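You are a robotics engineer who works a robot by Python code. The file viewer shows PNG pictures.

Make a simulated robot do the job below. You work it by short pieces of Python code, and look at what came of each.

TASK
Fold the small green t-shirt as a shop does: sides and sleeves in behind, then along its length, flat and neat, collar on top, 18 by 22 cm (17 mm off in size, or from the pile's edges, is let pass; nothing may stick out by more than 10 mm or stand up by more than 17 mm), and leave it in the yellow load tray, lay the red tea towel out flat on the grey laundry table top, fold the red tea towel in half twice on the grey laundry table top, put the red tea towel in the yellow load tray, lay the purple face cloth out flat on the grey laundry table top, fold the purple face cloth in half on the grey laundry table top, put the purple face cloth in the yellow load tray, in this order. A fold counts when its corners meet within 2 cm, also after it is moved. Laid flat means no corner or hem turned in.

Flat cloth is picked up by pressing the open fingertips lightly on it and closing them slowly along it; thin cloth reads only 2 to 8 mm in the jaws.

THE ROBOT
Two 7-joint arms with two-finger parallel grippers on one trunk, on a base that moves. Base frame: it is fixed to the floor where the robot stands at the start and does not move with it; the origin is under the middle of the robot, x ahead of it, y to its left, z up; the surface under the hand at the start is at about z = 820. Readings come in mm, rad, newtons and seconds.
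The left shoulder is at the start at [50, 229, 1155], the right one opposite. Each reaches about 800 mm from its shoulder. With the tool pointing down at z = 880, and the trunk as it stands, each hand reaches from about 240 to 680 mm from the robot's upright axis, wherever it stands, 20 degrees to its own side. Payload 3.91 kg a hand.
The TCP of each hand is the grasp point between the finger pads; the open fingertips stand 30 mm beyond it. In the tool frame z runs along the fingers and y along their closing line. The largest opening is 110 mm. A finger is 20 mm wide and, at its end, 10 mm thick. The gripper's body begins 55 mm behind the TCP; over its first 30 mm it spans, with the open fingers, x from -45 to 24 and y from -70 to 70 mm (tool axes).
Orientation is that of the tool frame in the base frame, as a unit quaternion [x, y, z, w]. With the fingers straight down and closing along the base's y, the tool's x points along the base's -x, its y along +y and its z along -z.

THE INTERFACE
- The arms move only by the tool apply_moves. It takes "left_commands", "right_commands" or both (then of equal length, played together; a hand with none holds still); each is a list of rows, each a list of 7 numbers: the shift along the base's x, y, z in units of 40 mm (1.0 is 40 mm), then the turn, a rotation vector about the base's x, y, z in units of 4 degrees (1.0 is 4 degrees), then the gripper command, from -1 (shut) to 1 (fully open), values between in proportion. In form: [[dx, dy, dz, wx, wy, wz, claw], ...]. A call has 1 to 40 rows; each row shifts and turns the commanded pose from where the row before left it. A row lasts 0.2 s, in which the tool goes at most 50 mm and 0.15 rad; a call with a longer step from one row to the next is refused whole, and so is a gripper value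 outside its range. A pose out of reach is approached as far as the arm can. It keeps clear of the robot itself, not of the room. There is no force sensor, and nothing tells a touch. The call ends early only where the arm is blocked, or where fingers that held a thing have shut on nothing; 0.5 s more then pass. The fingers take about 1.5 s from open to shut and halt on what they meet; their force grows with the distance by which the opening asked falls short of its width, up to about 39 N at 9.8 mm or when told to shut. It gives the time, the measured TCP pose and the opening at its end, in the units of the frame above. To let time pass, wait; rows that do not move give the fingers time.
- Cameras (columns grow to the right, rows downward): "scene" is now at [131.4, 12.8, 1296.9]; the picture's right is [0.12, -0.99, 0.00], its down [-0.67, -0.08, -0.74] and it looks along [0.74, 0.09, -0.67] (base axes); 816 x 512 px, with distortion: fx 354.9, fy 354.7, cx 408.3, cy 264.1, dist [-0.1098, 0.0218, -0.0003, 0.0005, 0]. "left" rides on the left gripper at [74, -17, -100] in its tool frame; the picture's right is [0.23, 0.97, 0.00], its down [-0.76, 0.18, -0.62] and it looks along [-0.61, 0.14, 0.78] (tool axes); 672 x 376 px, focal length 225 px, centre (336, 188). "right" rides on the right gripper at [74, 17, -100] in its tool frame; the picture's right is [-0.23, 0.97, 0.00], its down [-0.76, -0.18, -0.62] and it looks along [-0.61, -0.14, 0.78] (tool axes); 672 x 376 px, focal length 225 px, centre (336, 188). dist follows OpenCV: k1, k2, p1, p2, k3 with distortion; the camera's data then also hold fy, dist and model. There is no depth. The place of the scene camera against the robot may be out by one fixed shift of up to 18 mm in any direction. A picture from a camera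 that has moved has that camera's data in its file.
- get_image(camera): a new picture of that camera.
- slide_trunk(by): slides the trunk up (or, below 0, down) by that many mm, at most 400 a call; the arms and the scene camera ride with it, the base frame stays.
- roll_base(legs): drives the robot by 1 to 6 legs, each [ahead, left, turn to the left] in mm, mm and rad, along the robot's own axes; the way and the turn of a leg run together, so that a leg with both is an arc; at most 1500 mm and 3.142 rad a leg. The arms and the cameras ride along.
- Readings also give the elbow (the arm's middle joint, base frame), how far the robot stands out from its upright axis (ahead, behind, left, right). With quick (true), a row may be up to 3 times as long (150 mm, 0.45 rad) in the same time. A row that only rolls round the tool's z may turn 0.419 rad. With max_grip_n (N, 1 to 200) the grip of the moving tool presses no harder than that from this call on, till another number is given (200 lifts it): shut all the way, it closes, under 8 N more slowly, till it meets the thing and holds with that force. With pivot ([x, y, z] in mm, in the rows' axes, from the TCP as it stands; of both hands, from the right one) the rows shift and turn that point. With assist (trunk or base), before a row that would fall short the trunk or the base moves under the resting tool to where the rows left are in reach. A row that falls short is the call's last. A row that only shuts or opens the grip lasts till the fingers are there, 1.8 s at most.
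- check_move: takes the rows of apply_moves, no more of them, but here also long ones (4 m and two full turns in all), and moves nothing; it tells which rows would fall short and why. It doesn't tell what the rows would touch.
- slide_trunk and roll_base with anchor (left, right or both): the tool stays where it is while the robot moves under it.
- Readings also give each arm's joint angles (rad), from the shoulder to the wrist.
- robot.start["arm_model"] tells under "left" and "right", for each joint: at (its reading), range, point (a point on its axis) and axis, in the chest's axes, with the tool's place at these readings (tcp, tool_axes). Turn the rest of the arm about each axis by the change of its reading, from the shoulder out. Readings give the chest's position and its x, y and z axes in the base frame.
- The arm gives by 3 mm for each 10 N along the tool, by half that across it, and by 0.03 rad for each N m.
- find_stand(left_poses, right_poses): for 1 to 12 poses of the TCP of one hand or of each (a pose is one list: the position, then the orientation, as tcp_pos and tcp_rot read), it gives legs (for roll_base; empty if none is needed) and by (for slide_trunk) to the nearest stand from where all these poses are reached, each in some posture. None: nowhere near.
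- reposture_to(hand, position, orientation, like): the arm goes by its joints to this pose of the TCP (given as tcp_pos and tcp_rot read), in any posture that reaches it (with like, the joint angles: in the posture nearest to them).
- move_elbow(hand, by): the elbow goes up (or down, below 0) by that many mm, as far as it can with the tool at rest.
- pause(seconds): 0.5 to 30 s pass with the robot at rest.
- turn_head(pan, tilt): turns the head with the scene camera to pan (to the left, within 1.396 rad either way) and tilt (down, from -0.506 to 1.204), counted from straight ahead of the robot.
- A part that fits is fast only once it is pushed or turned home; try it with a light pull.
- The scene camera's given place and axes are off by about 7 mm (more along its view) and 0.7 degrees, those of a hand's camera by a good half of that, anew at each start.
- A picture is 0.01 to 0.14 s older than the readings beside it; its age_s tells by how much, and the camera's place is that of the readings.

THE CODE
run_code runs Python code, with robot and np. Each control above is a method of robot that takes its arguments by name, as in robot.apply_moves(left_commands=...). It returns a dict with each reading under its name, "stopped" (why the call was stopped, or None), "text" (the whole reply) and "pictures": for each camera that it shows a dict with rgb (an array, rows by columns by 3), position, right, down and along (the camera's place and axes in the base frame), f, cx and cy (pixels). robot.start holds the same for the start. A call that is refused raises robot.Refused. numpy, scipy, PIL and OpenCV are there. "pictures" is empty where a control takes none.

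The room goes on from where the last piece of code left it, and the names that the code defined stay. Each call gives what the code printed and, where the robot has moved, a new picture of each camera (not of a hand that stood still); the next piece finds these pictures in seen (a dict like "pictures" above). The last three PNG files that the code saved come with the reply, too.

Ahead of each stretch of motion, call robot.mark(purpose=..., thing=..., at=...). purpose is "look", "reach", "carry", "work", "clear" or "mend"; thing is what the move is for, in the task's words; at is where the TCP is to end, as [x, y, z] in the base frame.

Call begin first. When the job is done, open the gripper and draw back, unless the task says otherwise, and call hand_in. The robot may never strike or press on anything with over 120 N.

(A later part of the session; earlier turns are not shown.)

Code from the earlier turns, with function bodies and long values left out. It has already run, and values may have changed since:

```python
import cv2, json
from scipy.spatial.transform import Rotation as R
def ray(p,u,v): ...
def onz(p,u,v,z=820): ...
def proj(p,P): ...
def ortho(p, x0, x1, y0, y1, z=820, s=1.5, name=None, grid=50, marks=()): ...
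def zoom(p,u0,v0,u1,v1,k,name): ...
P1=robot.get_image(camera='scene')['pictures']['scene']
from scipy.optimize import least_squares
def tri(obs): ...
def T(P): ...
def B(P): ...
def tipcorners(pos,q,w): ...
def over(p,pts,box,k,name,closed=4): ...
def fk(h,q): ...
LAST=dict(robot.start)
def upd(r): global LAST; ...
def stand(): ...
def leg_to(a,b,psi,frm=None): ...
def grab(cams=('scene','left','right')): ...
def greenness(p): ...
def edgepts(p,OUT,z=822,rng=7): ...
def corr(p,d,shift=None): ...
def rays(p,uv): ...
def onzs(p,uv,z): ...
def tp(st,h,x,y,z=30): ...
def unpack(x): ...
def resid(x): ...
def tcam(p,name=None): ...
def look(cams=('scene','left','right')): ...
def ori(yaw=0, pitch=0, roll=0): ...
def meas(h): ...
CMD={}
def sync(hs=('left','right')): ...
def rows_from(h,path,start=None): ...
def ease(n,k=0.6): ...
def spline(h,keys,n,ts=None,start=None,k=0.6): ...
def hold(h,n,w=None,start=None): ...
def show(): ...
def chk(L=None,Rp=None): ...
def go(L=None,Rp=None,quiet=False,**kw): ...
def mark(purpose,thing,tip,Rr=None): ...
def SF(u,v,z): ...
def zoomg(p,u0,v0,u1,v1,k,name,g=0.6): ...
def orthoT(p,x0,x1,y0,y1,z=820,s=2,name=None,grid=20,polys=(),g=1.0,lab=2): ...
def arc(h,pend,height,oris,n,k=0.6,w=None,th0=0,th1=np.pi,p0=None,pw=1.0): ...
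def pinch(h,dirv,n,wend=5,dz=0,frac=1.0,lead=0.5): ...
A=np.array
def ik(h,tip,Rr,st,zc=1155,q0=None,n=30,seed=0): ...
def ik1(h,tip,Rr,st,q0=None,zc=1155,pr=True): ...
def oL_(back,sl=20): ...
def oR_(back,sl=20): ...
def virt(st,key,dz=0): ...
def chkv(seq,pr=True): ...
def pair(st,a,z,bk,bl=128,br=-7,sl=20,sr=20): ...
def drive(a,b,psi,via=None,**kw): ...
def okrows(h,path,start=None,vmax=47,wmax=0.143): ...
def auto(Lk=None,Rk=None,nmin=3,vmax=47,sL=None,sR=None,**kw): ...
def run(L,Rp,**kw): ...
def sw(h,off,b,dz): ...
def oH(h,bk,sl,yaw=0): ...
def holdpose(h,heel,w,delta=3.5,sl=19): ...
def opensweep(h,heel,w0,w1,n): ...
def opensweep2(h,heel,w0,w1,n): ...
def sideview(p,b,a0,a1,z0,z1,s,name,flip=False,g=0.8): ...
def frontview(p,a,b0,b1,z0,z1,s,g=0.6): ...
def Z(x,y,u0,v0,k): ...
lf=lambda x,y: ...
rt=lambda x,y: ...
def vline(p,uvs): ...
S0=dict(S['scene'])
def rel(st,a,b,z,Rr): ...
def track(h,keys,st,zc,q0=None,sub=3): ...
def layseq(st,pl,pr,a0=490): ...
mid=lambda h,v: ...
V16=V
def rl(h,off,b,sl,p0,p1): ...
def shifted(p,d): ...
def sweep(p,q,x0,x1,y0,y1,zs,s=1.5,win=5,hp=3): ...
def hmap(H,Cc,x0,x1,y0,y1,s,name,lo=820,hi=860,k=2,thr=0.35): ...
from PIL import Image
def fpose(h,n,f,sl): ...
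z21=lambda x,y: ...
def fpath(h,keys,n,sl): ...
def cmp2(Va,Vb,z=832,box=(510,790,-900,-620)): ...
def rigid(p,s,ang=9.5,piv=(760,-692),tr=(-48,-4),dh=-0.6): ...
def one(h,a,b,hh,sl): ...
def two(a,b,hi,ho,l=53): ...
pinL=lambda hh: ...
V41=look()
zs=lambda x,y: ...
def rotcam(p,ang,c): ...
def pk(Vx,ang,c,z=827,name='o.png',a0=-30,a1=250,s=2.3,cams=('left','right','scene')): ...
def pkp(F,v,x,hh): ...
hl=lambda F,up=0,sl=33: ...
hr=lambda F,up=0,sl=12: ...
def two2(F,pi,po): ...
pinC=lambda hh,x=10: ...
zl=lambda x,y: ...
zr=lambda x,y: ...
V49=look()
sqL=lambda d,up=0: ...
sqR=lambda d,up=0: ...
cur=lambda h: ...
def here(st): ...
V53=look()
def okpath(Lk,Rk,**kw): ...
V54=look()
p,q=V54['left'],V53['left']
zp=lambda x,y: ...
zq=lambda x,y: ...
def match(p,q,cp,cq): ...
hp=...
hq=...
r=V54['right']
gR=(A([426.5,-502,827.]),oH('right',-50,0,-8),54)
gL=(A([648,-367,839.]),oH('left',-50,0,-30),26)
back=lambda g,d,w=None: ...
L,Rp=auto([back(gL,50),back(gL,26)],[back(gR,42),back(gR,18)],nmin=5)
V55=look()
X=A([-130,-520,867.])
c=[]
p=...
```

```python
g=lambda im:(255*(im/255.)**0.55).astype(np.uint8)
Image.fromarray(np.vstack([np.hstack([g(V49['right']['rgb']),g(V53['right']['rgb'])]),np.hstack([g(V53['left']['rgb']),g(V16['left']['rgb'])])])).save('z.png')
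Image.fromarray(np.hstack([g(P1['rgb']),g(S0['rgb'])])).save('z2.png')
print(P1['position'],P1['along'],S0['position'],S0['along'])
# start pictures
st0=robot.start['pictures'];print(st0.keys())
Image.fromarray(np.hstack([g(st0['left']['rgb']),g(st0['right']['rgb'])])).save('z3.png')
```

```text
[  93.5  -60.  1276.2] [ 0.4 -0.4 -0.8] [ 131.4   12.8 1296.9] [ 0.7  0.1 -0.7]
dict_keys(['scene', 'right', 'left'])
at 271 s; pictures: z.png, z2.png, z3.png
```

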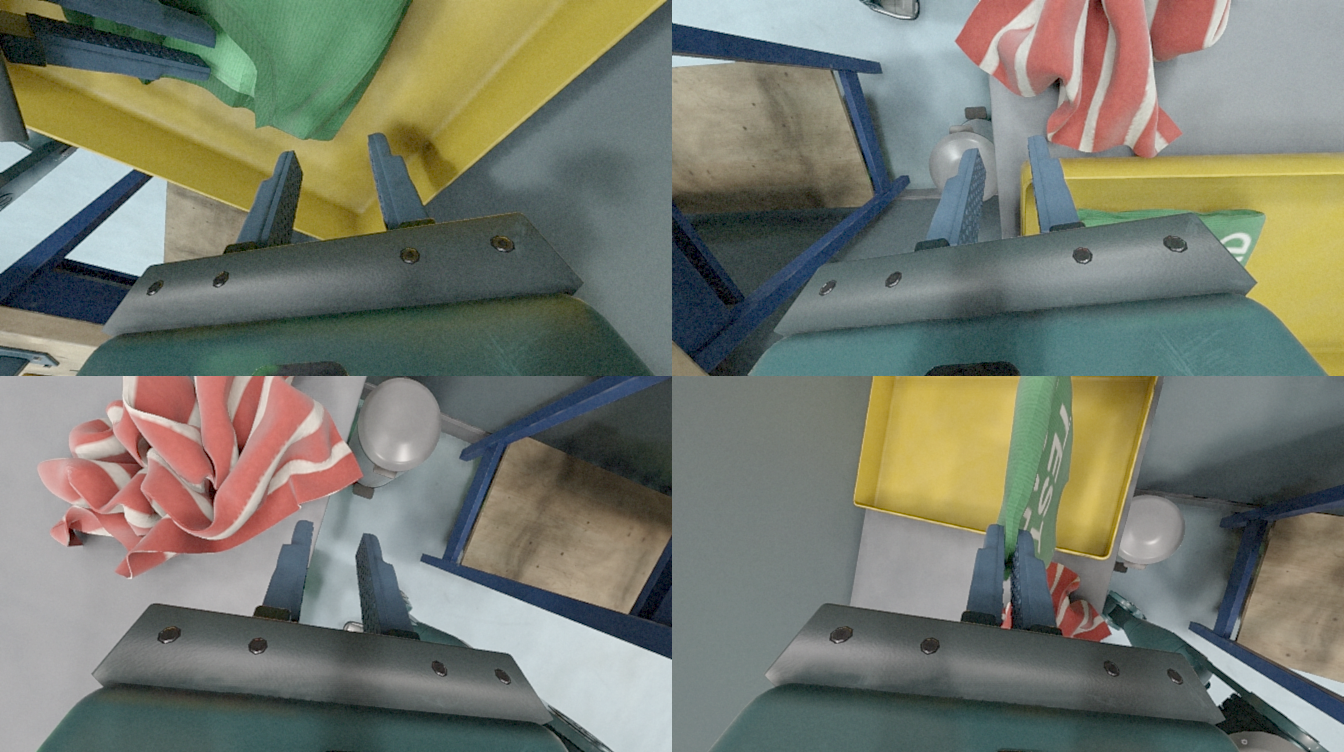

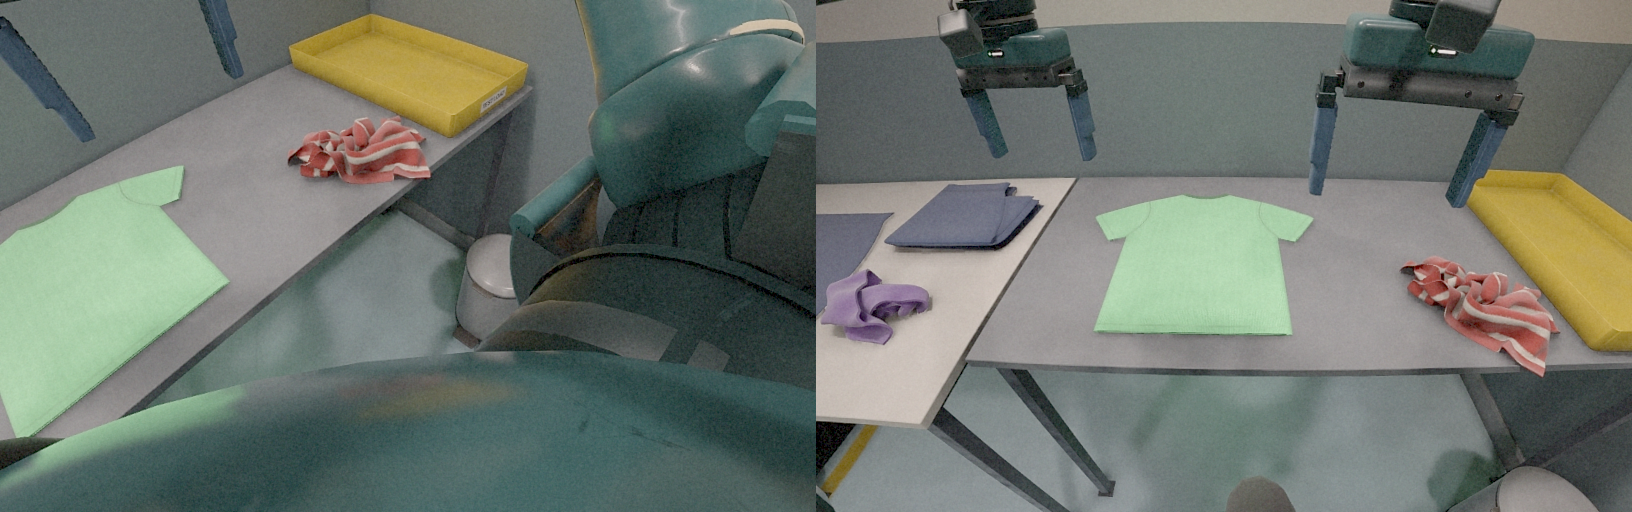

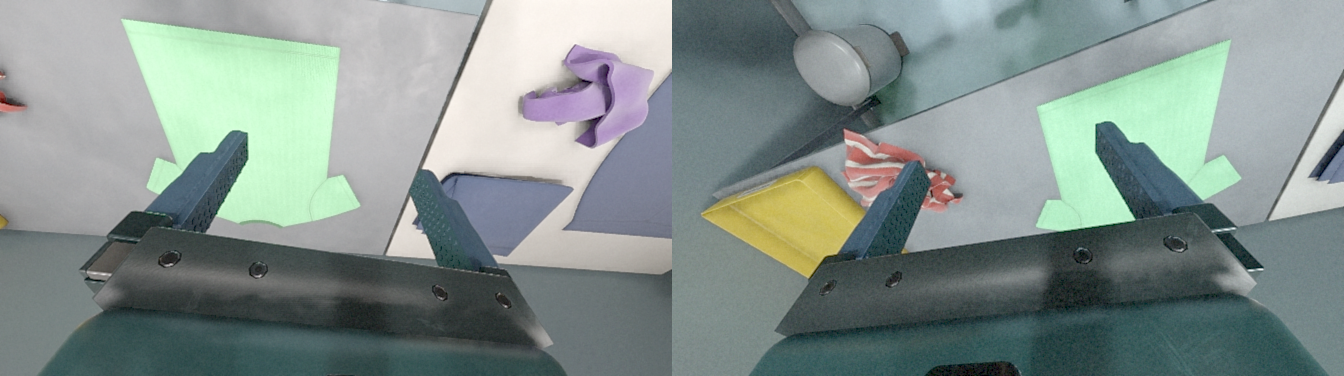

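```python
zoomg(V49['right'],0,230,200,376,5,'z.png',g=0.5)
zoomg(V41['right'],0,230,200,376,5,'z2.png',g=0.5)
for nm in ['V41','V49']:
    p=globals()[nm]['right']
    print(nm,p['position'].round())
p=V49['right']
for uv in [(2,308),(105,330),(2,322),(100,342),(55,362),(5,348),(40,353)]:
    o,d=ray(p,*uv);print(uv,[ (o+d*(a-o[0])/d[0]).round().tolist() for a in(-40,-100,-160)])
```

```text
V41 [ 635. -824. 1044.]
V49 [ 607. -823. 1010.]
(2, 308) [[-40.0, -497.0, 854.0], [-100.0, -466.0, 840.0], [-160.0, -436.0, 826.0]]
(105, 330) [[-40.0, -656.0, 860.0], [-100.0, -640.0, 846.0], [-160.0, -625.0, 832.0]]
(2, 322) [[-40.0, -514.0, 873.0], [-100.0, -485.0, 861.0], [-160.0, -457.0, 848.0]]
(100, 342) [[-40.0, -661.0, 879.0], [-100.0, -646.0, 867.0], [-160.0, -631.0, 855.0]]
(55, 362) [[-40.0, -622.0, 915.0], [-100.0, -603.0, 906.0], [-160.0, -584.0, 897.0]]
(5, 348) [[-40.0, -547.0, 906.0], [-100.0, -522.0, 897.0], [-160.0, -496.0, 887.0]]
(40, 353) [[-40.0, -594.0, 906.0], [-100.0, -572.0, 897.0], [-160.0, -551.0, 887.0]]
at 271 s; pictures: z.png, z2.png
```

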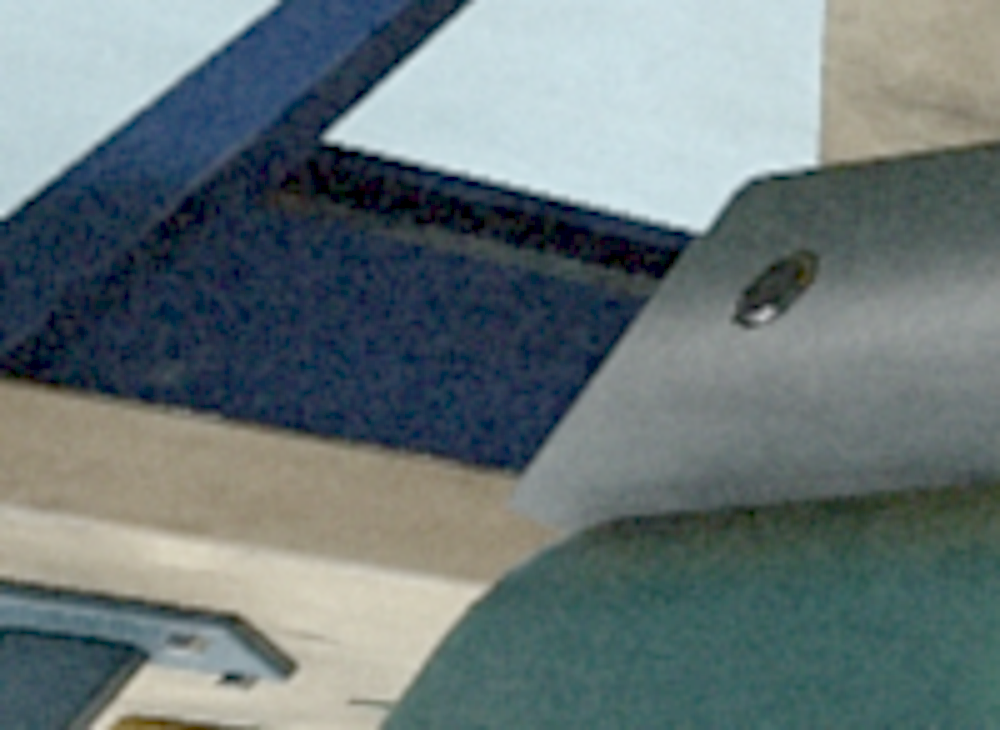

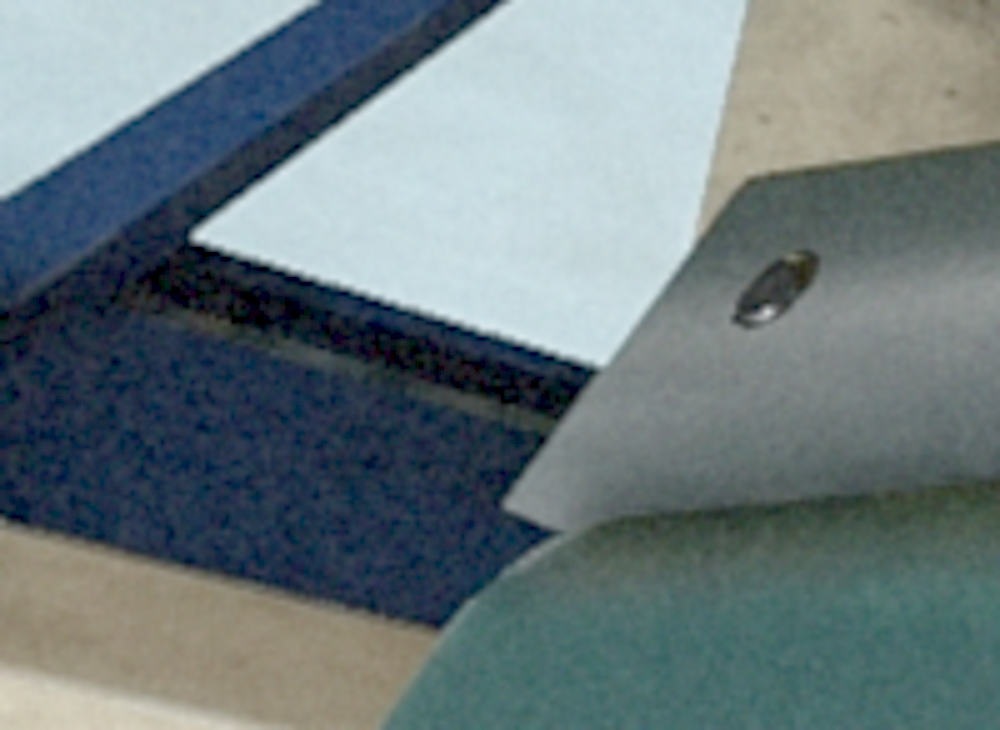

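```python
def ikz(h,tip,Rr,st,ez,zc=1160,q0=None):
    a0,b0,psi=st;Rc=R.from_euler('z',-psi,degrees=True)
    pt=Rc.apply(np.array(tip,float)-Rr.apply([0,0,30])-[a0,b0,zc]);Rt=(Rc*Rr).as_matrix()
    qn=np.array(LAST[h+'_joint angles']) if q0 is None else np.array(q0)
    def f(q):
        p,M,pts=fk(h,q);return np.r_[p-pt,300*R.from_matrix(M@Rt.T).as_rotvec(),0.5*(pts[3][2]+zc-ez),0.05*(q-qn)]
    s=least_squares(f,qn,max_nfev=100);pts=Rc.inv().apply(fk(h,s.x)[2])+[a0,b0,zc]
    return s.x,pts,np.linalg.norm(s.fun[:6])
a_,b_,ps_=stand();stn=(a_,b_,np.degrees(ps_))
q,pts,e=ikz('right',*meas('right'),stn,960);print(q.round(2),pts[3].round(),pts[5].round(),pts[1].round())
for pit,sl,yw in [(50,0,-8),(40,0,-8),(32,0,-8),(40,0,-25),(40,-15,0),(40,15,0),(40,0,15),(40,25,-20),(40,-20,20)]:
    o=[]
    for ez in(960,1010,1060,1110,1160):
        q,pts,e=ikz('right',gR[0],oH('right',-pit,sl,yw),stn,ez);o.append((float(q[4].round(2)),float(q[5].round(2)),int(pts[3][0])))
    print(pit,sl,yw,o,'q4',q[3].round(2))
```

```text
[-0.4  0.8  0.1  2.4 -2.6  1.1 -1.1] [ -43. -553.  960.] [ 239. -472. 1026.] [  49. -334. 1160.]
50 0 -8 [(-2.81, 0.88, -30), (-2.89, 0.81, -12), (-3.0, 0.77, 14), (-3.12, 0.75, 50), (-3.25, 0.76, 95)] q4 2.18
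40 0 -8 [(-2.62, 1.12, 0), (-2.62, 1.01, 11), (-2.64, 0.91, 31), (-2.7, 0.82, 58), (-2.79, 0.73, 92)] q4 2.15
32 0 -8 [(-2.51, 1.3, 27), (-2.45, 1.17, 35), (-2.42, 1.04, 50), (-2.42, 0.91, 71), (-2.45, 0.78, 99)] q4 2.11
40 0 -25 [(-2.86, 1.32, 29), (-2.82, 1.25, 46), (-2.79, 1.18, 70), (-2.78, 1.11, 99), (-2.78, 1.03, 134)] q4 2.18
40 -15 0 [(-2.89, 1.25, 18), (-2.86, 1.19, 36), (-2.85, 1.13, 62), (-2.85, 1.07, 93), (-2.87, 1.01, 130)] q4 2.19
40 15 0 [(-2.01, 1.02, -9), (-1.94, 0.82, -7), (-1.89, 0.63, 5), (-1.86, 0.44, 26), (-1.91, 0.25, 57)] q4 1.97
40 0 15 [(-2.17, 1.04, -7), (-2.13, 0.86, -3), (-2.12, 0.69, 9), (-2.16, 0.52, 31), (-2.3, 0.36, 61)] q4 2.03
40 25 -20 [(-2.12, 0.89, -25), (-2.1, 0.7, -20), (-2.13, 0.53, -4), (-2.25, 0.36, 20), (-2.68, 0.23, 55)] q4 2.02
40 -20 20 [(-2.72, 1.04, -10), (-2.75, 0.95, 4), (-2.79, 0.87, 26), (-2.87, 0.81, 57), (-2.97, 0.76, 95)] q4 2.17
at 271 s; pictures: none, as the robot has not moved
```

```python
mark('mend','right elbow clear of the workbench',*meas('right'))
r=upd(robot.move_elbow(hand='right',by=130));print(r['stopped']);sync();CMD['left'][2]=27.5;CMD['right'][2]=50;show()
Rg=oH('right',-39,5,-5);nR=Rg.apply([0,1,0]);nR*=np.sign(nR[2])
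PR=A([426.5,-500.5,825.5]);gR=(PR-7*nR,Rg,42)
print(nR.round(2),okpath([back(gL,50),back(gL,24),gL],[back(gR,34),back(gR,16),gR]))
for ez in(1040,1090,1140): print(ikz('right',gR[0],gR[1],stn,ez)[0].round(2))
```

```text
None
left tip [ 598.7 -335.4  894. ] err [0. 0. 0.] rot err 0.0 w 27.5 elbow [ 429.   38. 1115.] q [1.43, -0.0, -1.68, 1.22, -2.19, 0.97, -0.32]
right tip [ 391.9 -496.1  869.8] err [0. 0. 0.] rot err 0.0 w 50.0 elbow [  -5. -635. 1093.] q [-0.34, 1.37, -0.15, 2.37, -2.76, 0.9, -0.48]
t 272.1 stand [39.214, -100.412, -0.172] chest z 1161.0
[ 0.8 -0.1  0.6] every row is in reach
[-0.1  1.2 -0.3  2.1 -2.4  0.8 -0.9]
[ 0.2  1.4 -0.7  2.1 -2.5  0.7 -0.7]
[ 1.4  1.4 -2.   2.1 -2.6  0.6 -0.4]
at 272 s; pictures: scene
```

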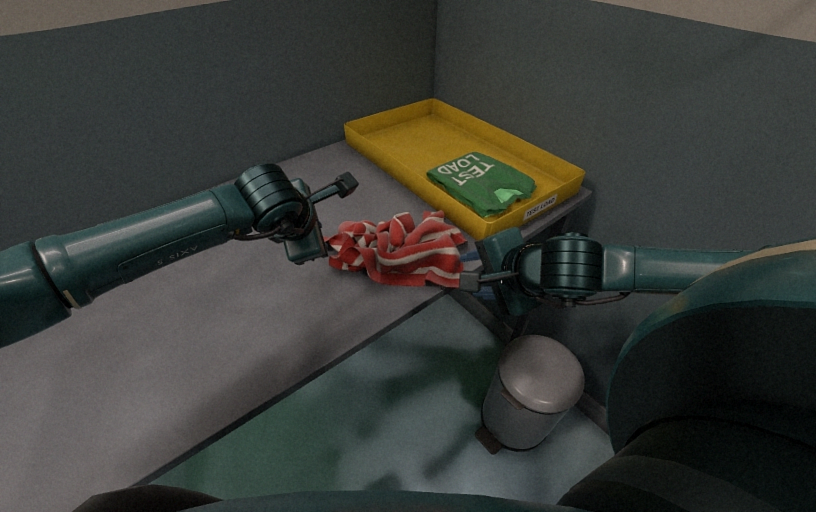

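```python
mark('reach','red tea towel',gR[0],gR[1])
L,Rp=auto([back(gL,50),back(gL,26)],[((396,-497,858),Rg,44),back(gR,16)],nmin=5)
qs=[ikz('right',p_,r_,stn,1080)[0][4].round(2) for p_,r_,w_ in Rp];print(qs)
if min(qs)>-2.76:
    run(L,Rp)
    V55=look()
    zoomg(V55['left'],260,70,420,200,7,'z.png',g=0.7)
    zoomg(V55['right'],250,70,420,210,7,'z3.png',g=0.7)
```

```text
[np.float64(-2.63), np.float64(-2.49), np.float64(-2.39), np.float64(-2.42), np.float64(-2.44)]
every row is in reach
left tip [ 630.4 -357.2  856. ] err [-0.4 -0.1  0.3] rot err 0.3 w 27.5 elbow [ 413.    5. 1089.] q [1.35, -0.12, -1.83, 1.05, -2.56, 0.84, -0.22]
right tip [ 410.8 -500.5  833.7] err [-0.2  0.   0.2] rot err 0.5 w 43.5 elbow [   6. -630. 1067.] q [-0.13, 1.29, -0.3, 2.17, -2.45, 0.8, -0.83]
t 273.6 stand [39.214, -100.412, -0.172] chest z 1161.0
at 274 s; pictures: scene, right, left, z.png, z3.png
```

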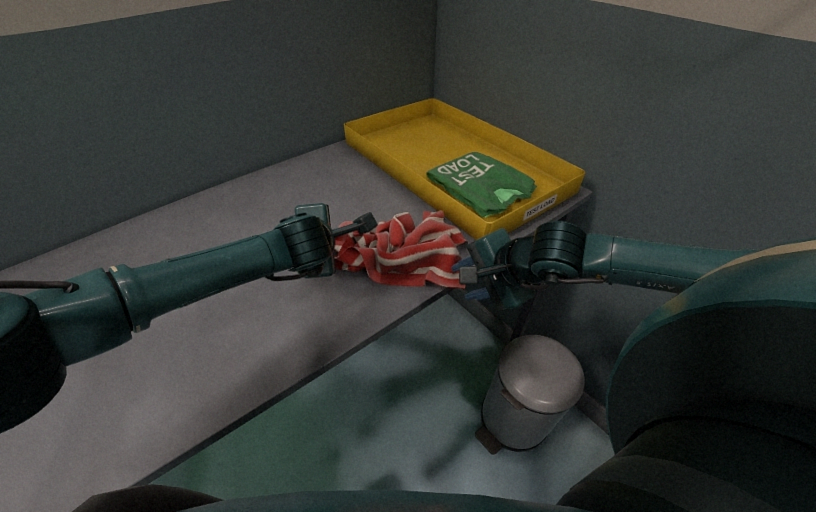

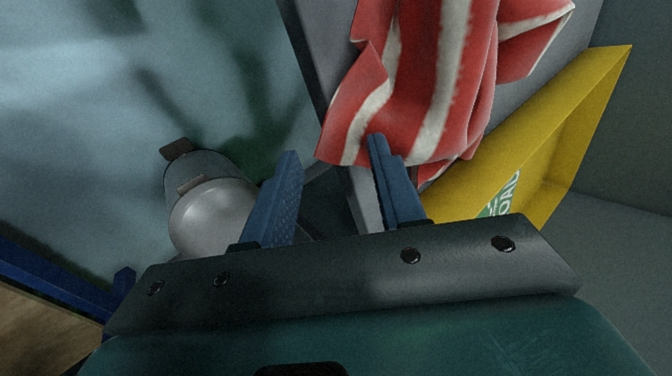

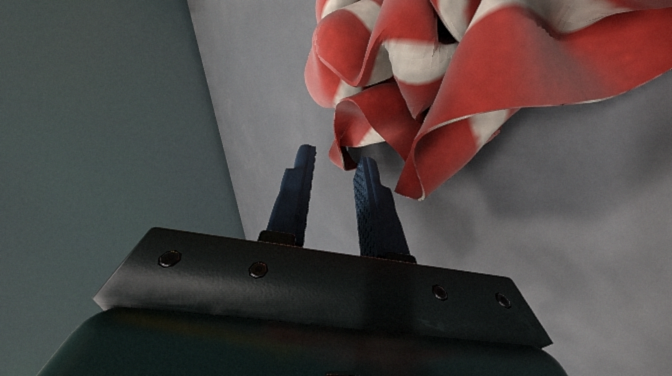

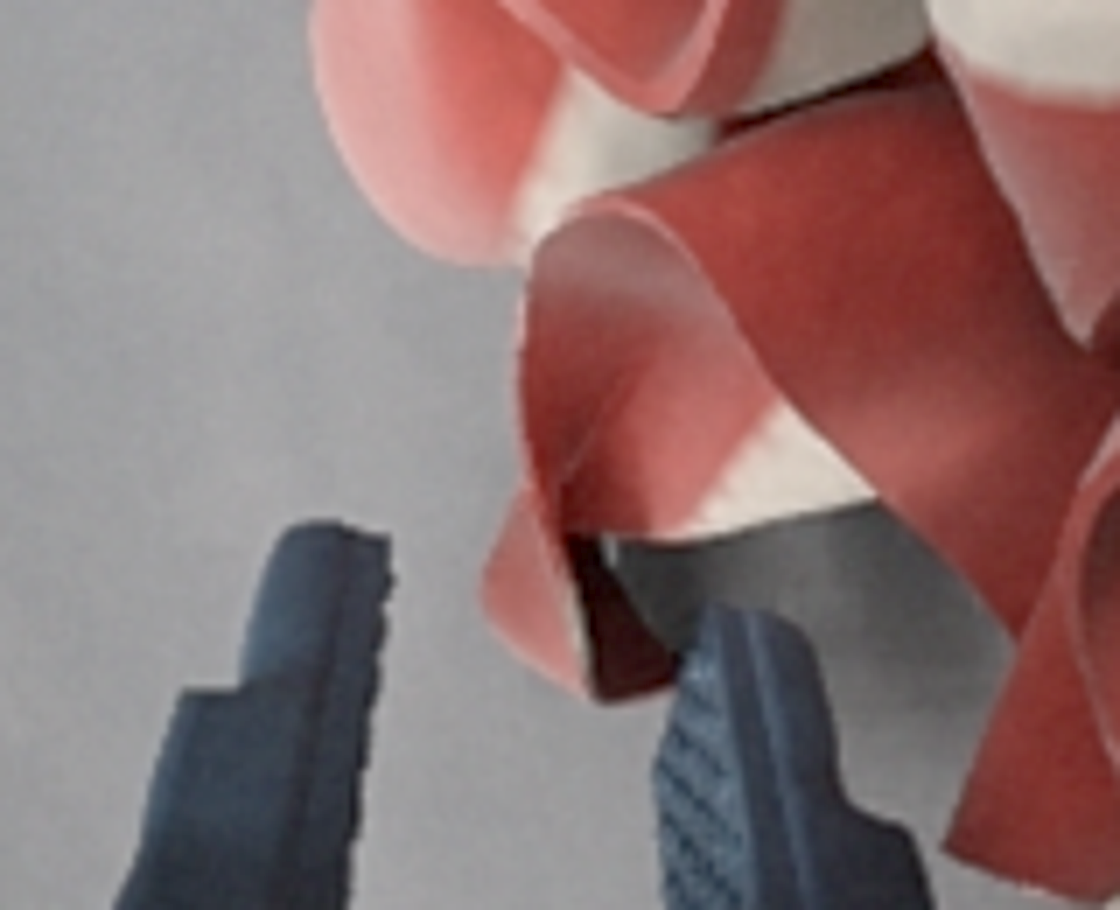

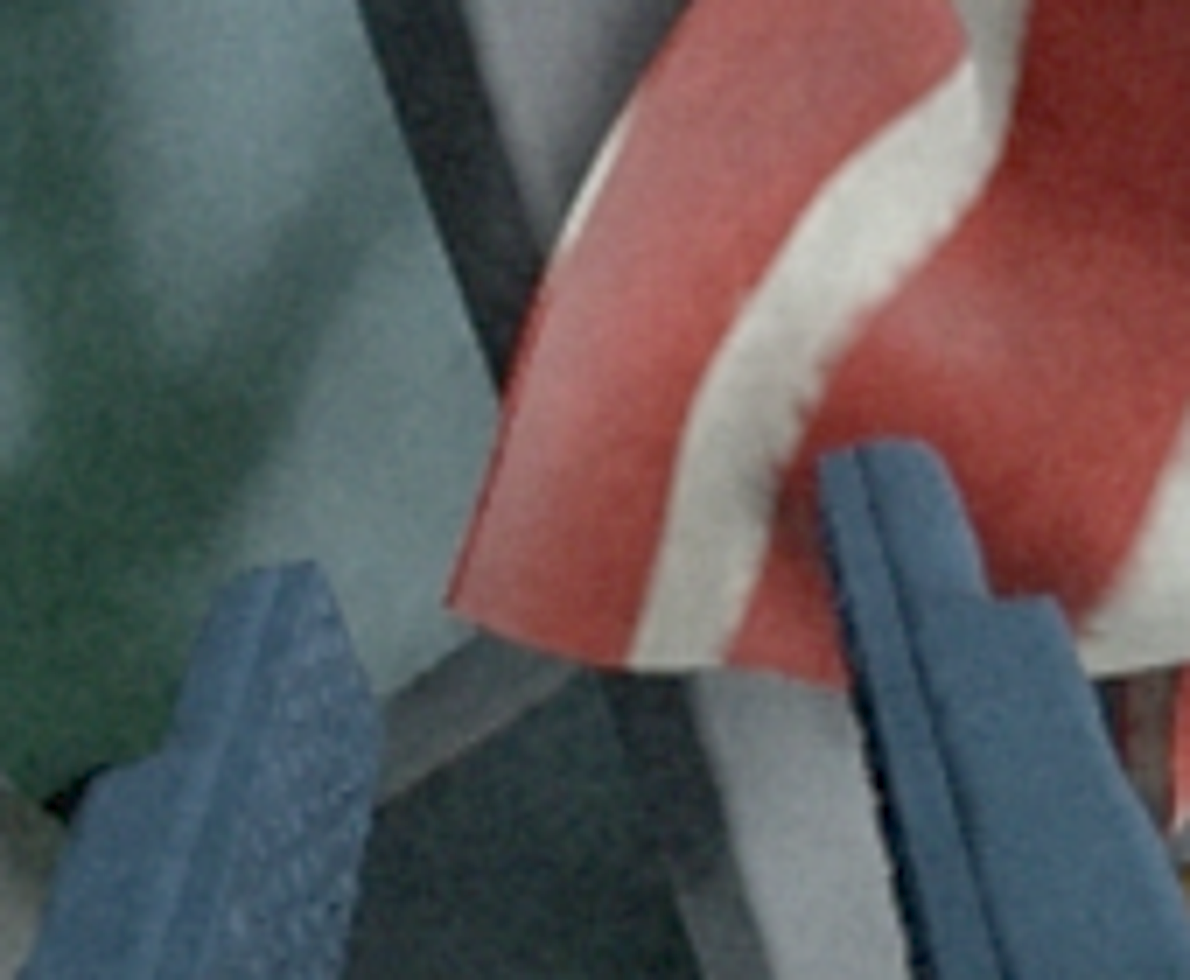

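```python
p2=V55['left'];z5=lambda x,y:Z(x,y,260,70,7)
pts={}
for nm,a_,b_,c_ in [('foot',(355,858),(595,697),(355,610)),('lobe',(248,740),(482,600),(165,445)),('stripe in',(440,697),(665,540),(545,455)),('lobe2',(722,922),(945,850),(875,885))]:
    X,e=tri([(V54['left'],*zp(*a_)),(p2,*z5(*b_))]);X3,e3=tri([(V54['left'],*zp(*a_)),(p2,*z5(*b_)),(V53['left'],*zq(*c_))]);pts[nm]=X
    print(nm,X.round(1),np.round(e,1).tolist(),X3.round(1),np.round(e3,1).tolist())
def padpts(g):
    p_,r_,w=g;out=[]
    for s in(-1,1):
        out.append([p_+r_.apply([x,s*w/2,z]) for x,z in[(-10,-25),(-10,0),(10,0),(10,-25)]])
    return A(out)
def overlay(cam,u0,v0,u1,v1,k,gs,name,g=0.7):
    im=np.array(Image.fromarray(cam['rgb'][v0:v1,u0:u1]).resize(((u1-u0)*k,(v1-v0)*k),Image.BICUBIC));im=(255*(im/255.)**g).astype(np.uint8)
    for gg,col in zip(gs,[(0,255,0),(255,255,0),(0,255,255)]):
        for P_ in padpts(gg): cv2.polylines(im,[((proj(cam,P_)-[u0,v0]+0.5)*k).astype(np.int32)],False,col,1)
    Image.fromarray(im).save(name)
overlay(p2,260,70,420,200,7,[(*meas('left'),27.5),gL],'z.png')
for nm in pts: print(nm,gL[1].inv().apply(pts[nm]-gL[0]).round(1))
```

```text
foot [ 639.3 -349.2  839.7] [[-0.6, -1.2], [0.8, 1.5]] [ 640.7 -349.3  838. ] [[-1.0, -1.5], [1.2, 0.7], [-0.0, 0.8]]
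lobe [ 648.3 -361.3  846.4] [[-0.0, -0.1], [0.1, 0.1]] [ 649.6 -361.4  844.8] [[-0.2, -0.2], [0.6, -0.5], [-0.6, 0.5]]
stripe in [ 627.8 -366.   839.3] [[-0.2, -0.5], [0.3, 0.6]] [ 629.8 -366.3  836.5] [[-0.7, -0.7], [1.0, -0.4], [-0.3, 0.8]]
lobe2 [ 590.9 -343.4  848.6] [[0.0, 0.0], [-0.0, -0.0]] [ 591.3 -343.2  847.6] [[0.0, 0.1], [0.6, -0.2], [-0.5, -0.0]]
foot [-11.1  10.  -13.1]
lobe [-5.1 -4.  -6.7]
stripe in [  9.2  11.3 -14. ]
lobe2 [  8.1  32.  -53.1]
at 274 s; pictures: z.png
```

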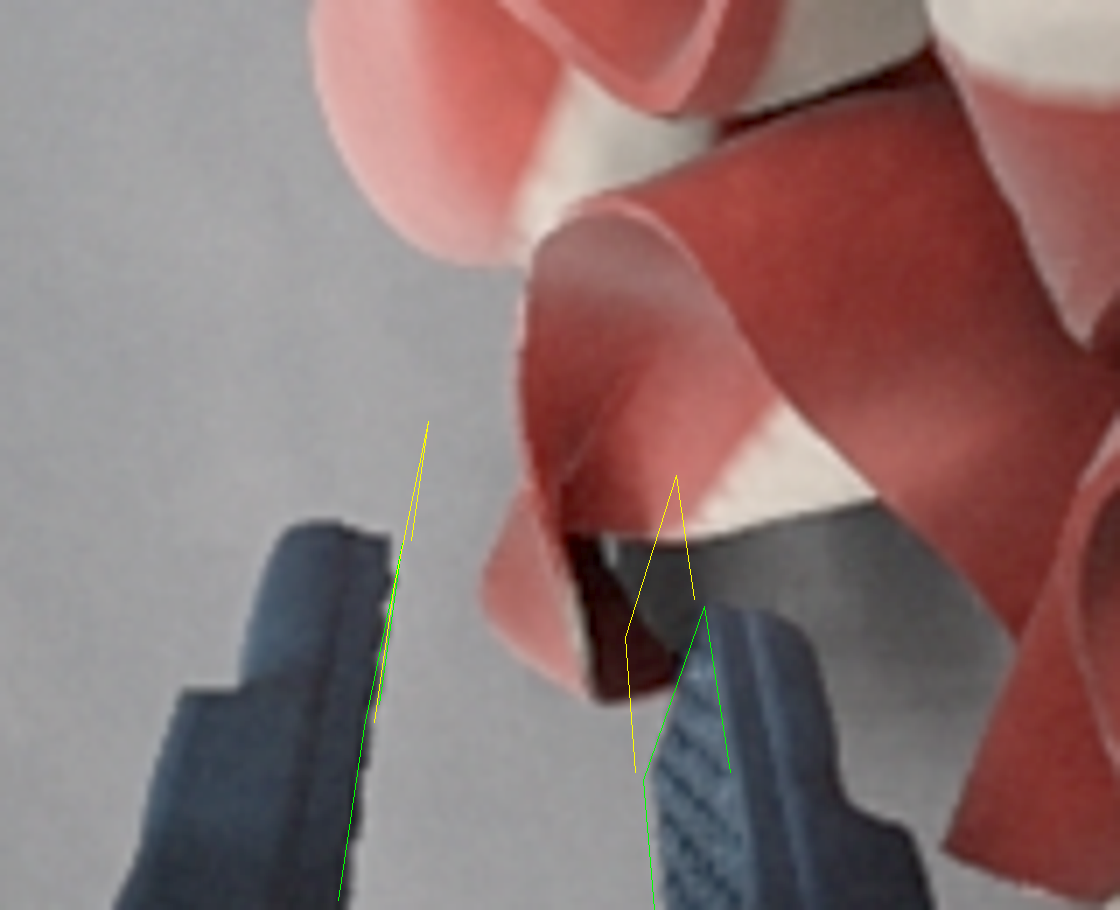

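```python
gL2=(gL[0]+gL[1].apply([-3,1.5,0]),gL[1],24)
L,Rp=auto([gL2],[gR],nmin=3)
L+=[(gL2[0],gL2[1],w) for w in(24,16,0,0,0,0)]
Rp+=[(PR-d*nR,Rg,w) for d,w in((7,30),(5,16),(2.5,0),(0,0),(0,0),(0,0))]
run(L,Rp)
V56=look()
zoomg(V56['left'],260,70,420,200,7,'z.png',g=0.7)
zoomg(V56['right'],250,70,420,210,7,'z3.png',g=0.7)
```

```text
every row is in reach
left tip [ 648.1 -364.3  837.9] err [-0.5 -0.3  0.1] rot err 0.3 w 1.9 elbow [ 402.  -13. 1077.] q [1.31, -0.19, -1.83, 0.87, -2.53, 0.74, -0.29]
right tip [ 425.6 -500.6  825.7] err [-0.9 -0.1  0.2] rot err 0.5 w 1.9 elbow [  14. -623. 1044.] q [-0.04, 1.21, -0.35, 2.12, -2.45, 0.84, -0.89]
t 276.2 stand [39.214, -100.412, -0.172] chest z 1160.9
at 276 s; pictures: scene, right, left, z.png, z3.png
```

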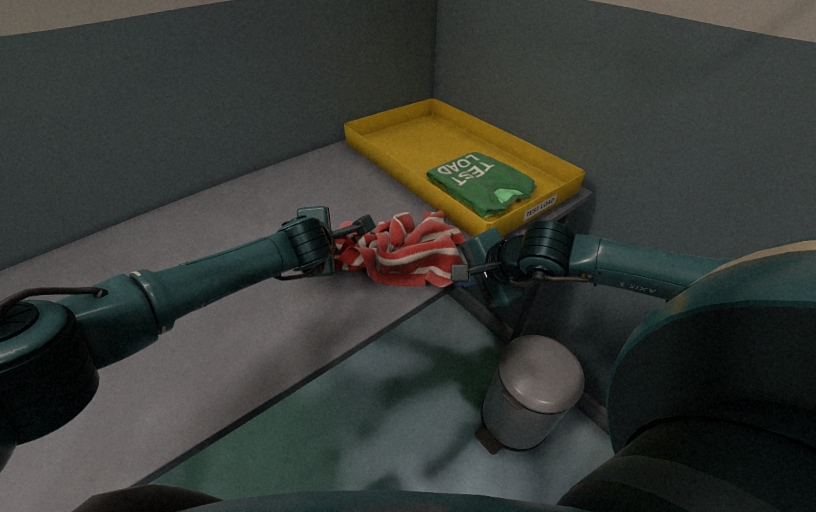

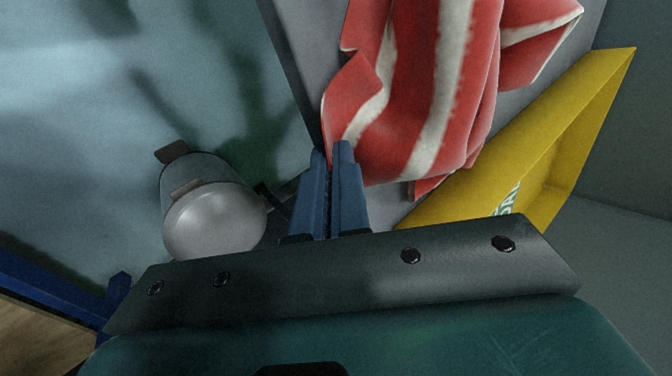

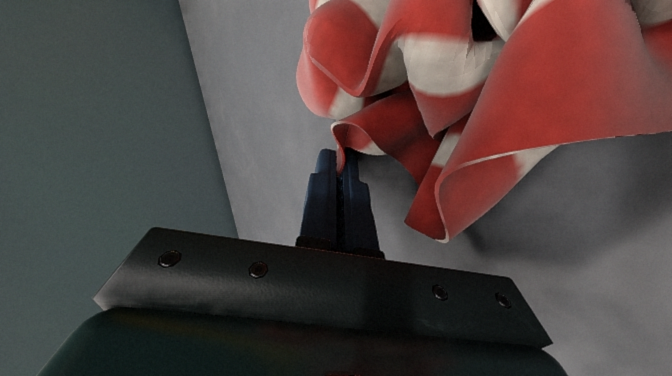

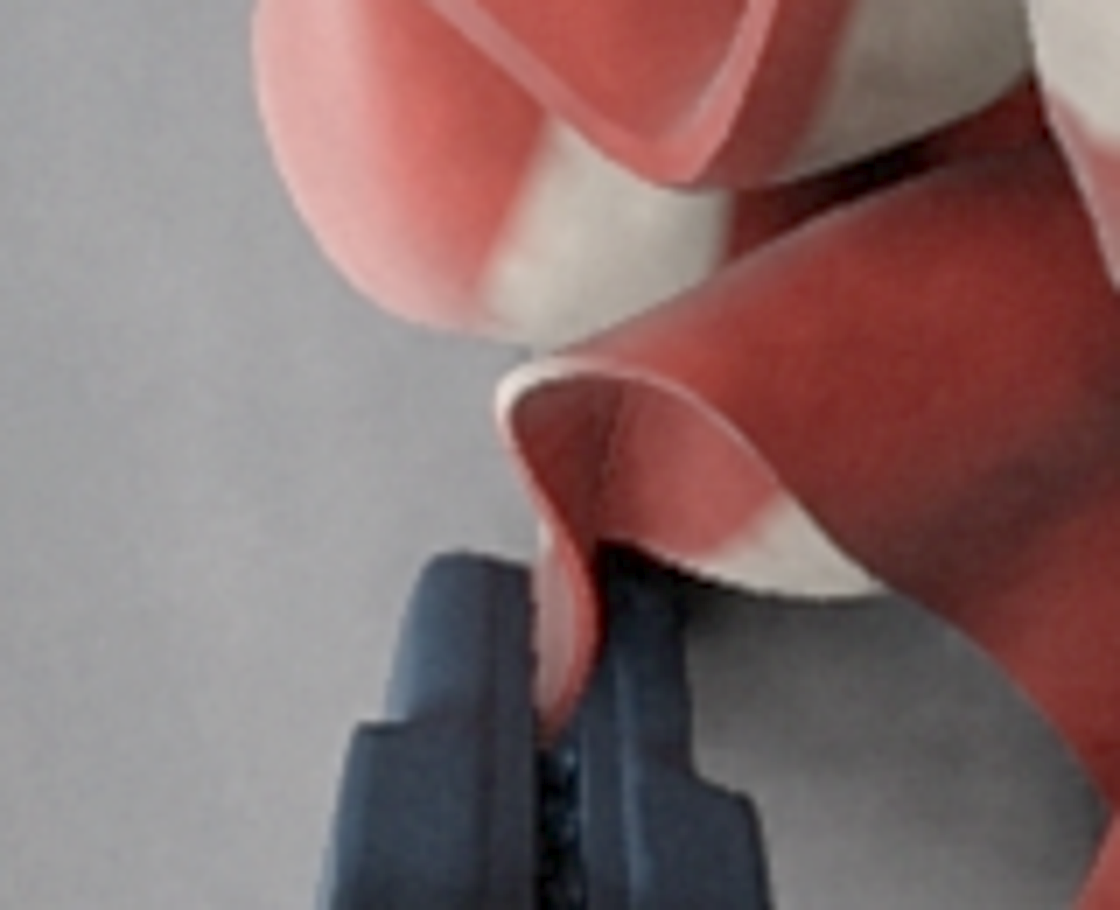

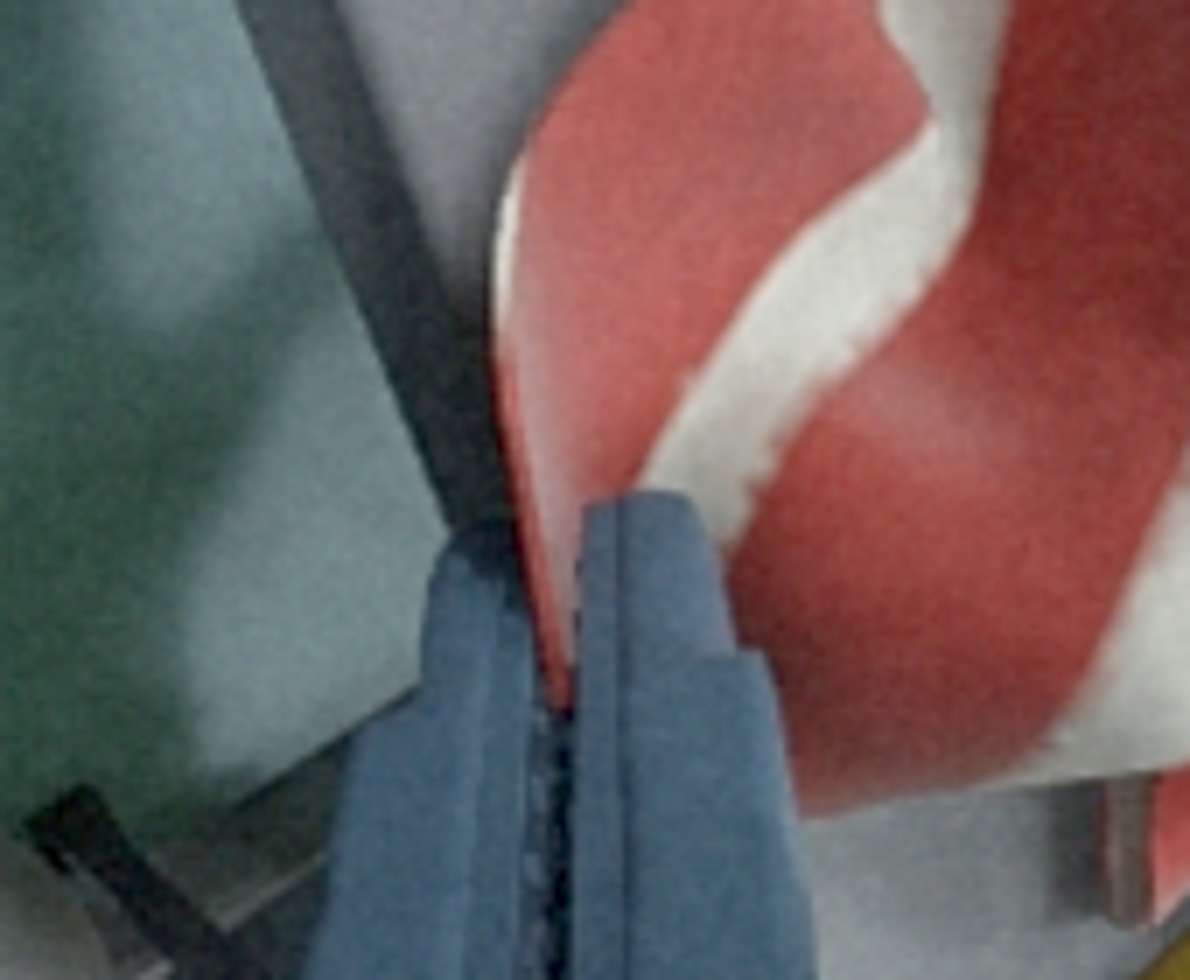

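```python
hL=((680,20,1215),oH('left',-58,12,-5),0);hR=((650,-360,1215),oH('right',-55,28,-5),0)
mark('carry','red tea towel',hR[0],hR[1])
Lk=[((650,-315,895),oH('left',-50,3,-25),0),((660,-170,1050),oH('left',-54,8,-15),0),hL]
Rk=[((440,-495,885),oH('right',-39,12,-5),0),((540,-450,1050),oH('right',-46,22,-5),0),hR]
L,Rp=auto(Lk,Rk,nmin=15,ts=[0.17,0.56,1])
print(len(L),[int(np.linalg.norm(a[0]-b[0])) for a,b in zip(L,Rp)])
qs=[ikz('right',p_,r_,stn,1080)[0].round(2) for p_,r_,w_ in Rp[::2]];print(A(qs))
chk(L,Rp);
```

```text
16 [264, 268, 273, 278, 283, 286, 290, 297, 307, 320, 332, 344, 356, 366, 375, 381]
[[ 0.1  1.3 -0.5  2.1 -2.4  0.7 -0.8]
 [ 0.   1.3 -0.3  2.1 -2.1  0.8 -1. ]
 [ 0.2  1.3 -0.3  2.1 -2.   0.9 -1.1]
 [ 0.6  1.2 -0.5  2.  -1.8  1.  -1.2]
 [ 0.9  1.1 -0.6  1.9 -1.8  1.1 -1.2]
 [ 1.1  0.9 -0.6  1.8 -1.8  1.2 -1.2]
 [ 1.2  0.7 -0.5  1.6 -1.9  1.4 -1.2]
 [ 1.2  0.4 -0.3  1.5 -2.1  1.5 -1.3]]
every row is in reach
at 276 s; pictures: scene
```

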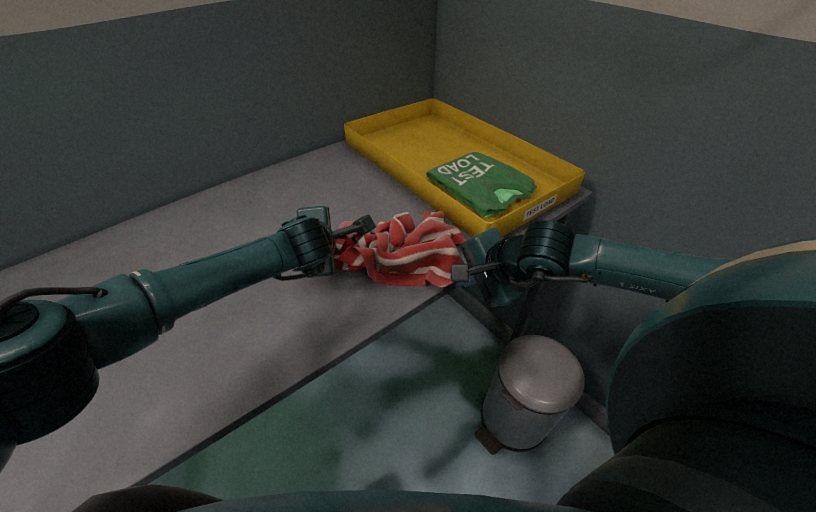

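```python
r=go(L,Rp)
if not r['stopped']:
    upd(robot.turn_head(pan=0.05,tilt=0.7))
V57=look()
```

```text
left tip [ 679.9   19.8 1214.7] err [-0.1 -0.2 -0.3] rot err 0.3 w 1.9 elbow [ 348.  323. 1236.] q [1.96, 0.97, -1.53, 1.81, -1.96, 1.1, -0.63]
right tip [ 649.8 -360.2 1214.6] err [-0.2 -0.2 -0.4] rot err 0.6 w 1.9 elbow [ 287. -534. 1114.] q [1.34, 0.55, -0.59, 1.5, -1.97, 1.35, -1.24]
t 279.9 stand [39.214, -100.412, -0.172] chest z 1161.1
at 283 s; pictures: scene, right, left
```

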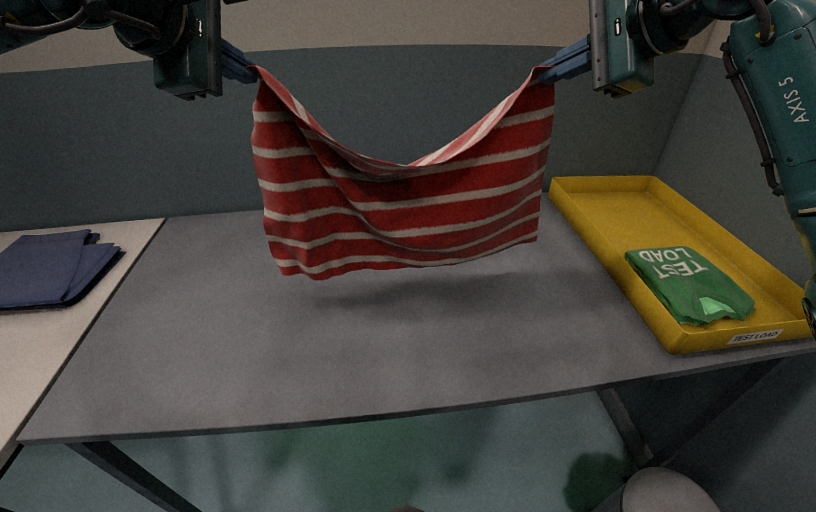

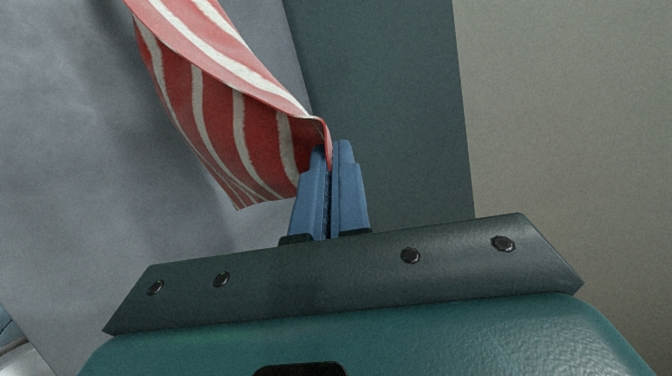

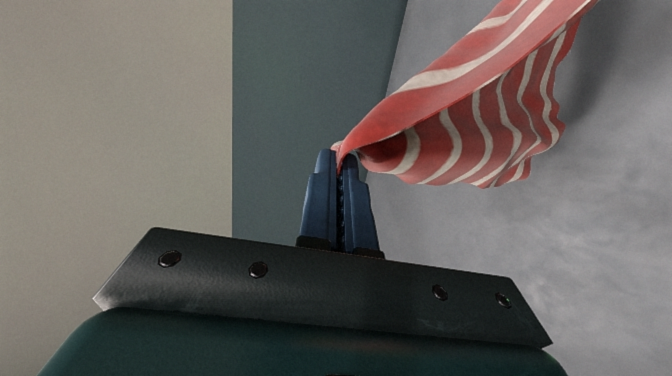

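```python
zoomg(V57['scene'],230,40,580,300,4,'z.png',g=0.65)
s_=V57['scene']
print('BR',tri([(s_,537,240),(V57['right'],236,209)]))
print('tipR in scene',proj(s_,meas('right')[0]),'tipL',proj(s_,meas('left')[0]))
```

```text
BR (array([ 701.8, -438.9,  896.5]), [array([-2.4, -0.7]), array([-0.5,  2.6])])
tipR in scene [[544.6  69.5]] tipL [[250.9  72.7]]
at 283 s; pictures: z.png
```

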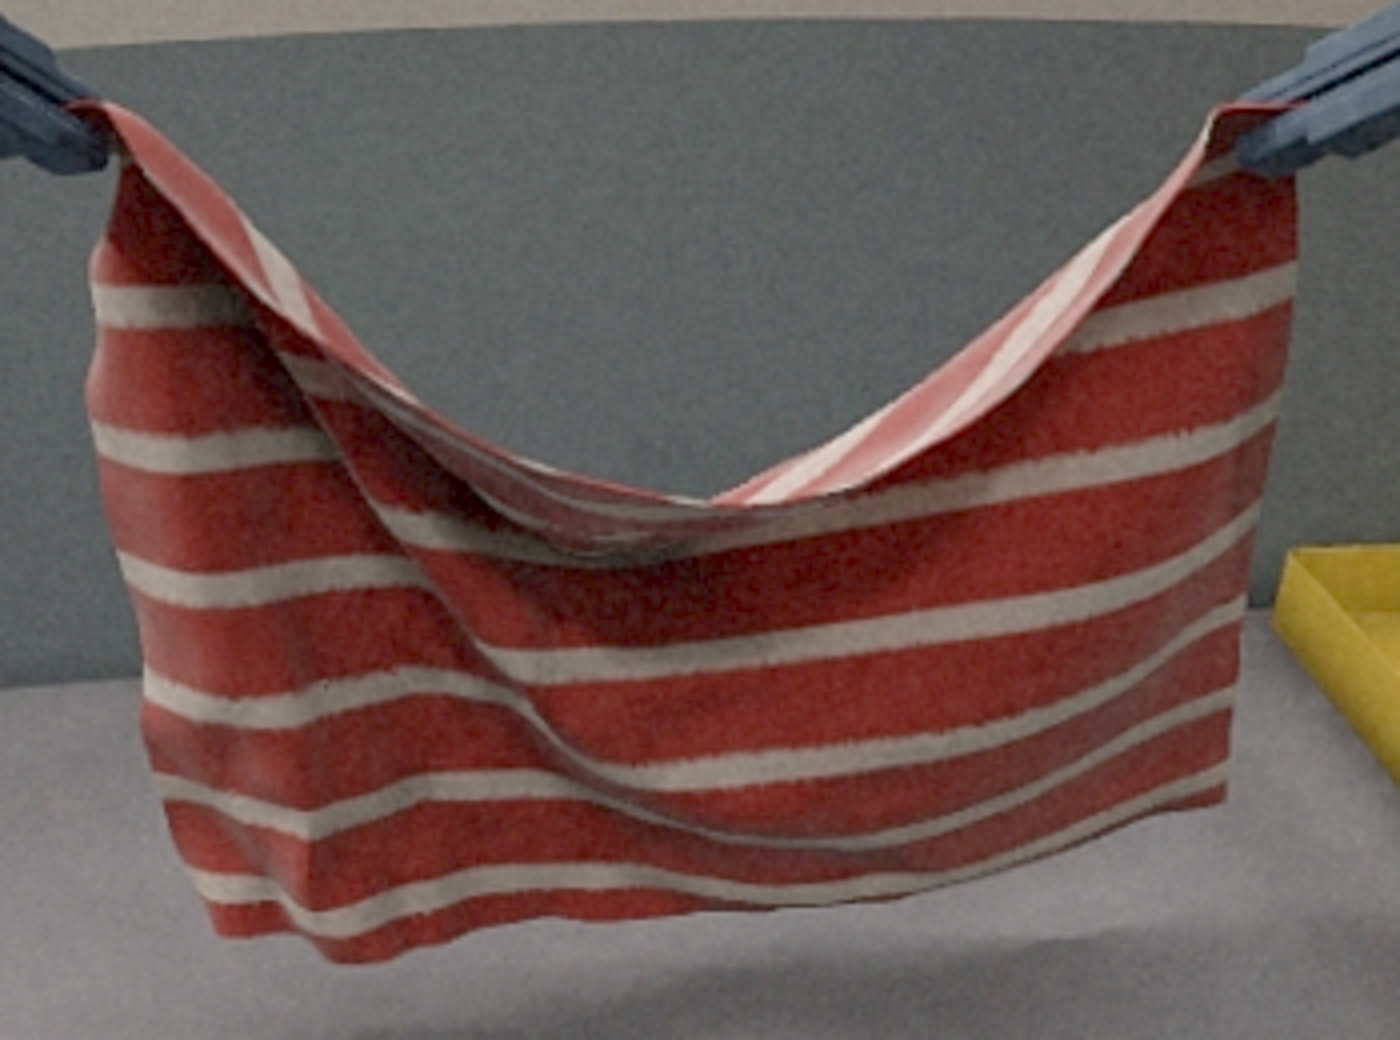

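```python
zs_=lambda x,y:Z(x,y,230,40,4)
hs=[zs_(*u) for u in [(105,110),(150,185),(220,260),(300,335),(400,410),(500,465),(600,492),(700,503),(780,503),(860,480),(940,440),(1020,380),(1100,285),(1170,185),(1215,110)]]
zoomg(V57['left'],320,0,620,200,4,'z.png',g=0.7);zoomg(V57['right'],100,0,360,200,4,'z2.png',g=0.7)
for aa in(600,630,660):
    P_=[]
    for i,u in enumerate(hs):
        o,d=ray(s_,*u);t=i/(len(hs)-1);a0=680*(1-t)+650*t;am=a0+(aa-665)*np.sin(np.pi*t);P_.append(o+d*(am-o[0])/d[0])
    P_=A(P_);print(aa,np.linalg.norm(np.diff(P_,axis=0),axis=1).sum().round(),P_[0].round(),P_[7].round(),P_[-1].round(),proj(V57['left'],P_[5]).round(),proj(V57['right'],P_[10]).round())
```

```text
600 463.0 [ 680.   12. 1221.] [ 600. -170. 1109.] [ 650. -344. 1218.] [[632. -51.]] [[149.  25.]]
630 465.0 [ 680.   12. 1221.] [ 630. -173. 1095.] [ 650. -344. 1218.] [[560. -21.]] [[187.  46.]]
660 480.0 [ 680.   12. 1221.] [ 660. -176. 1082.] [ 650. -344. 1218.] [[513.  -2.]] [[216.  62.]]
at 283 s; pictures: z.png, z2.png
```

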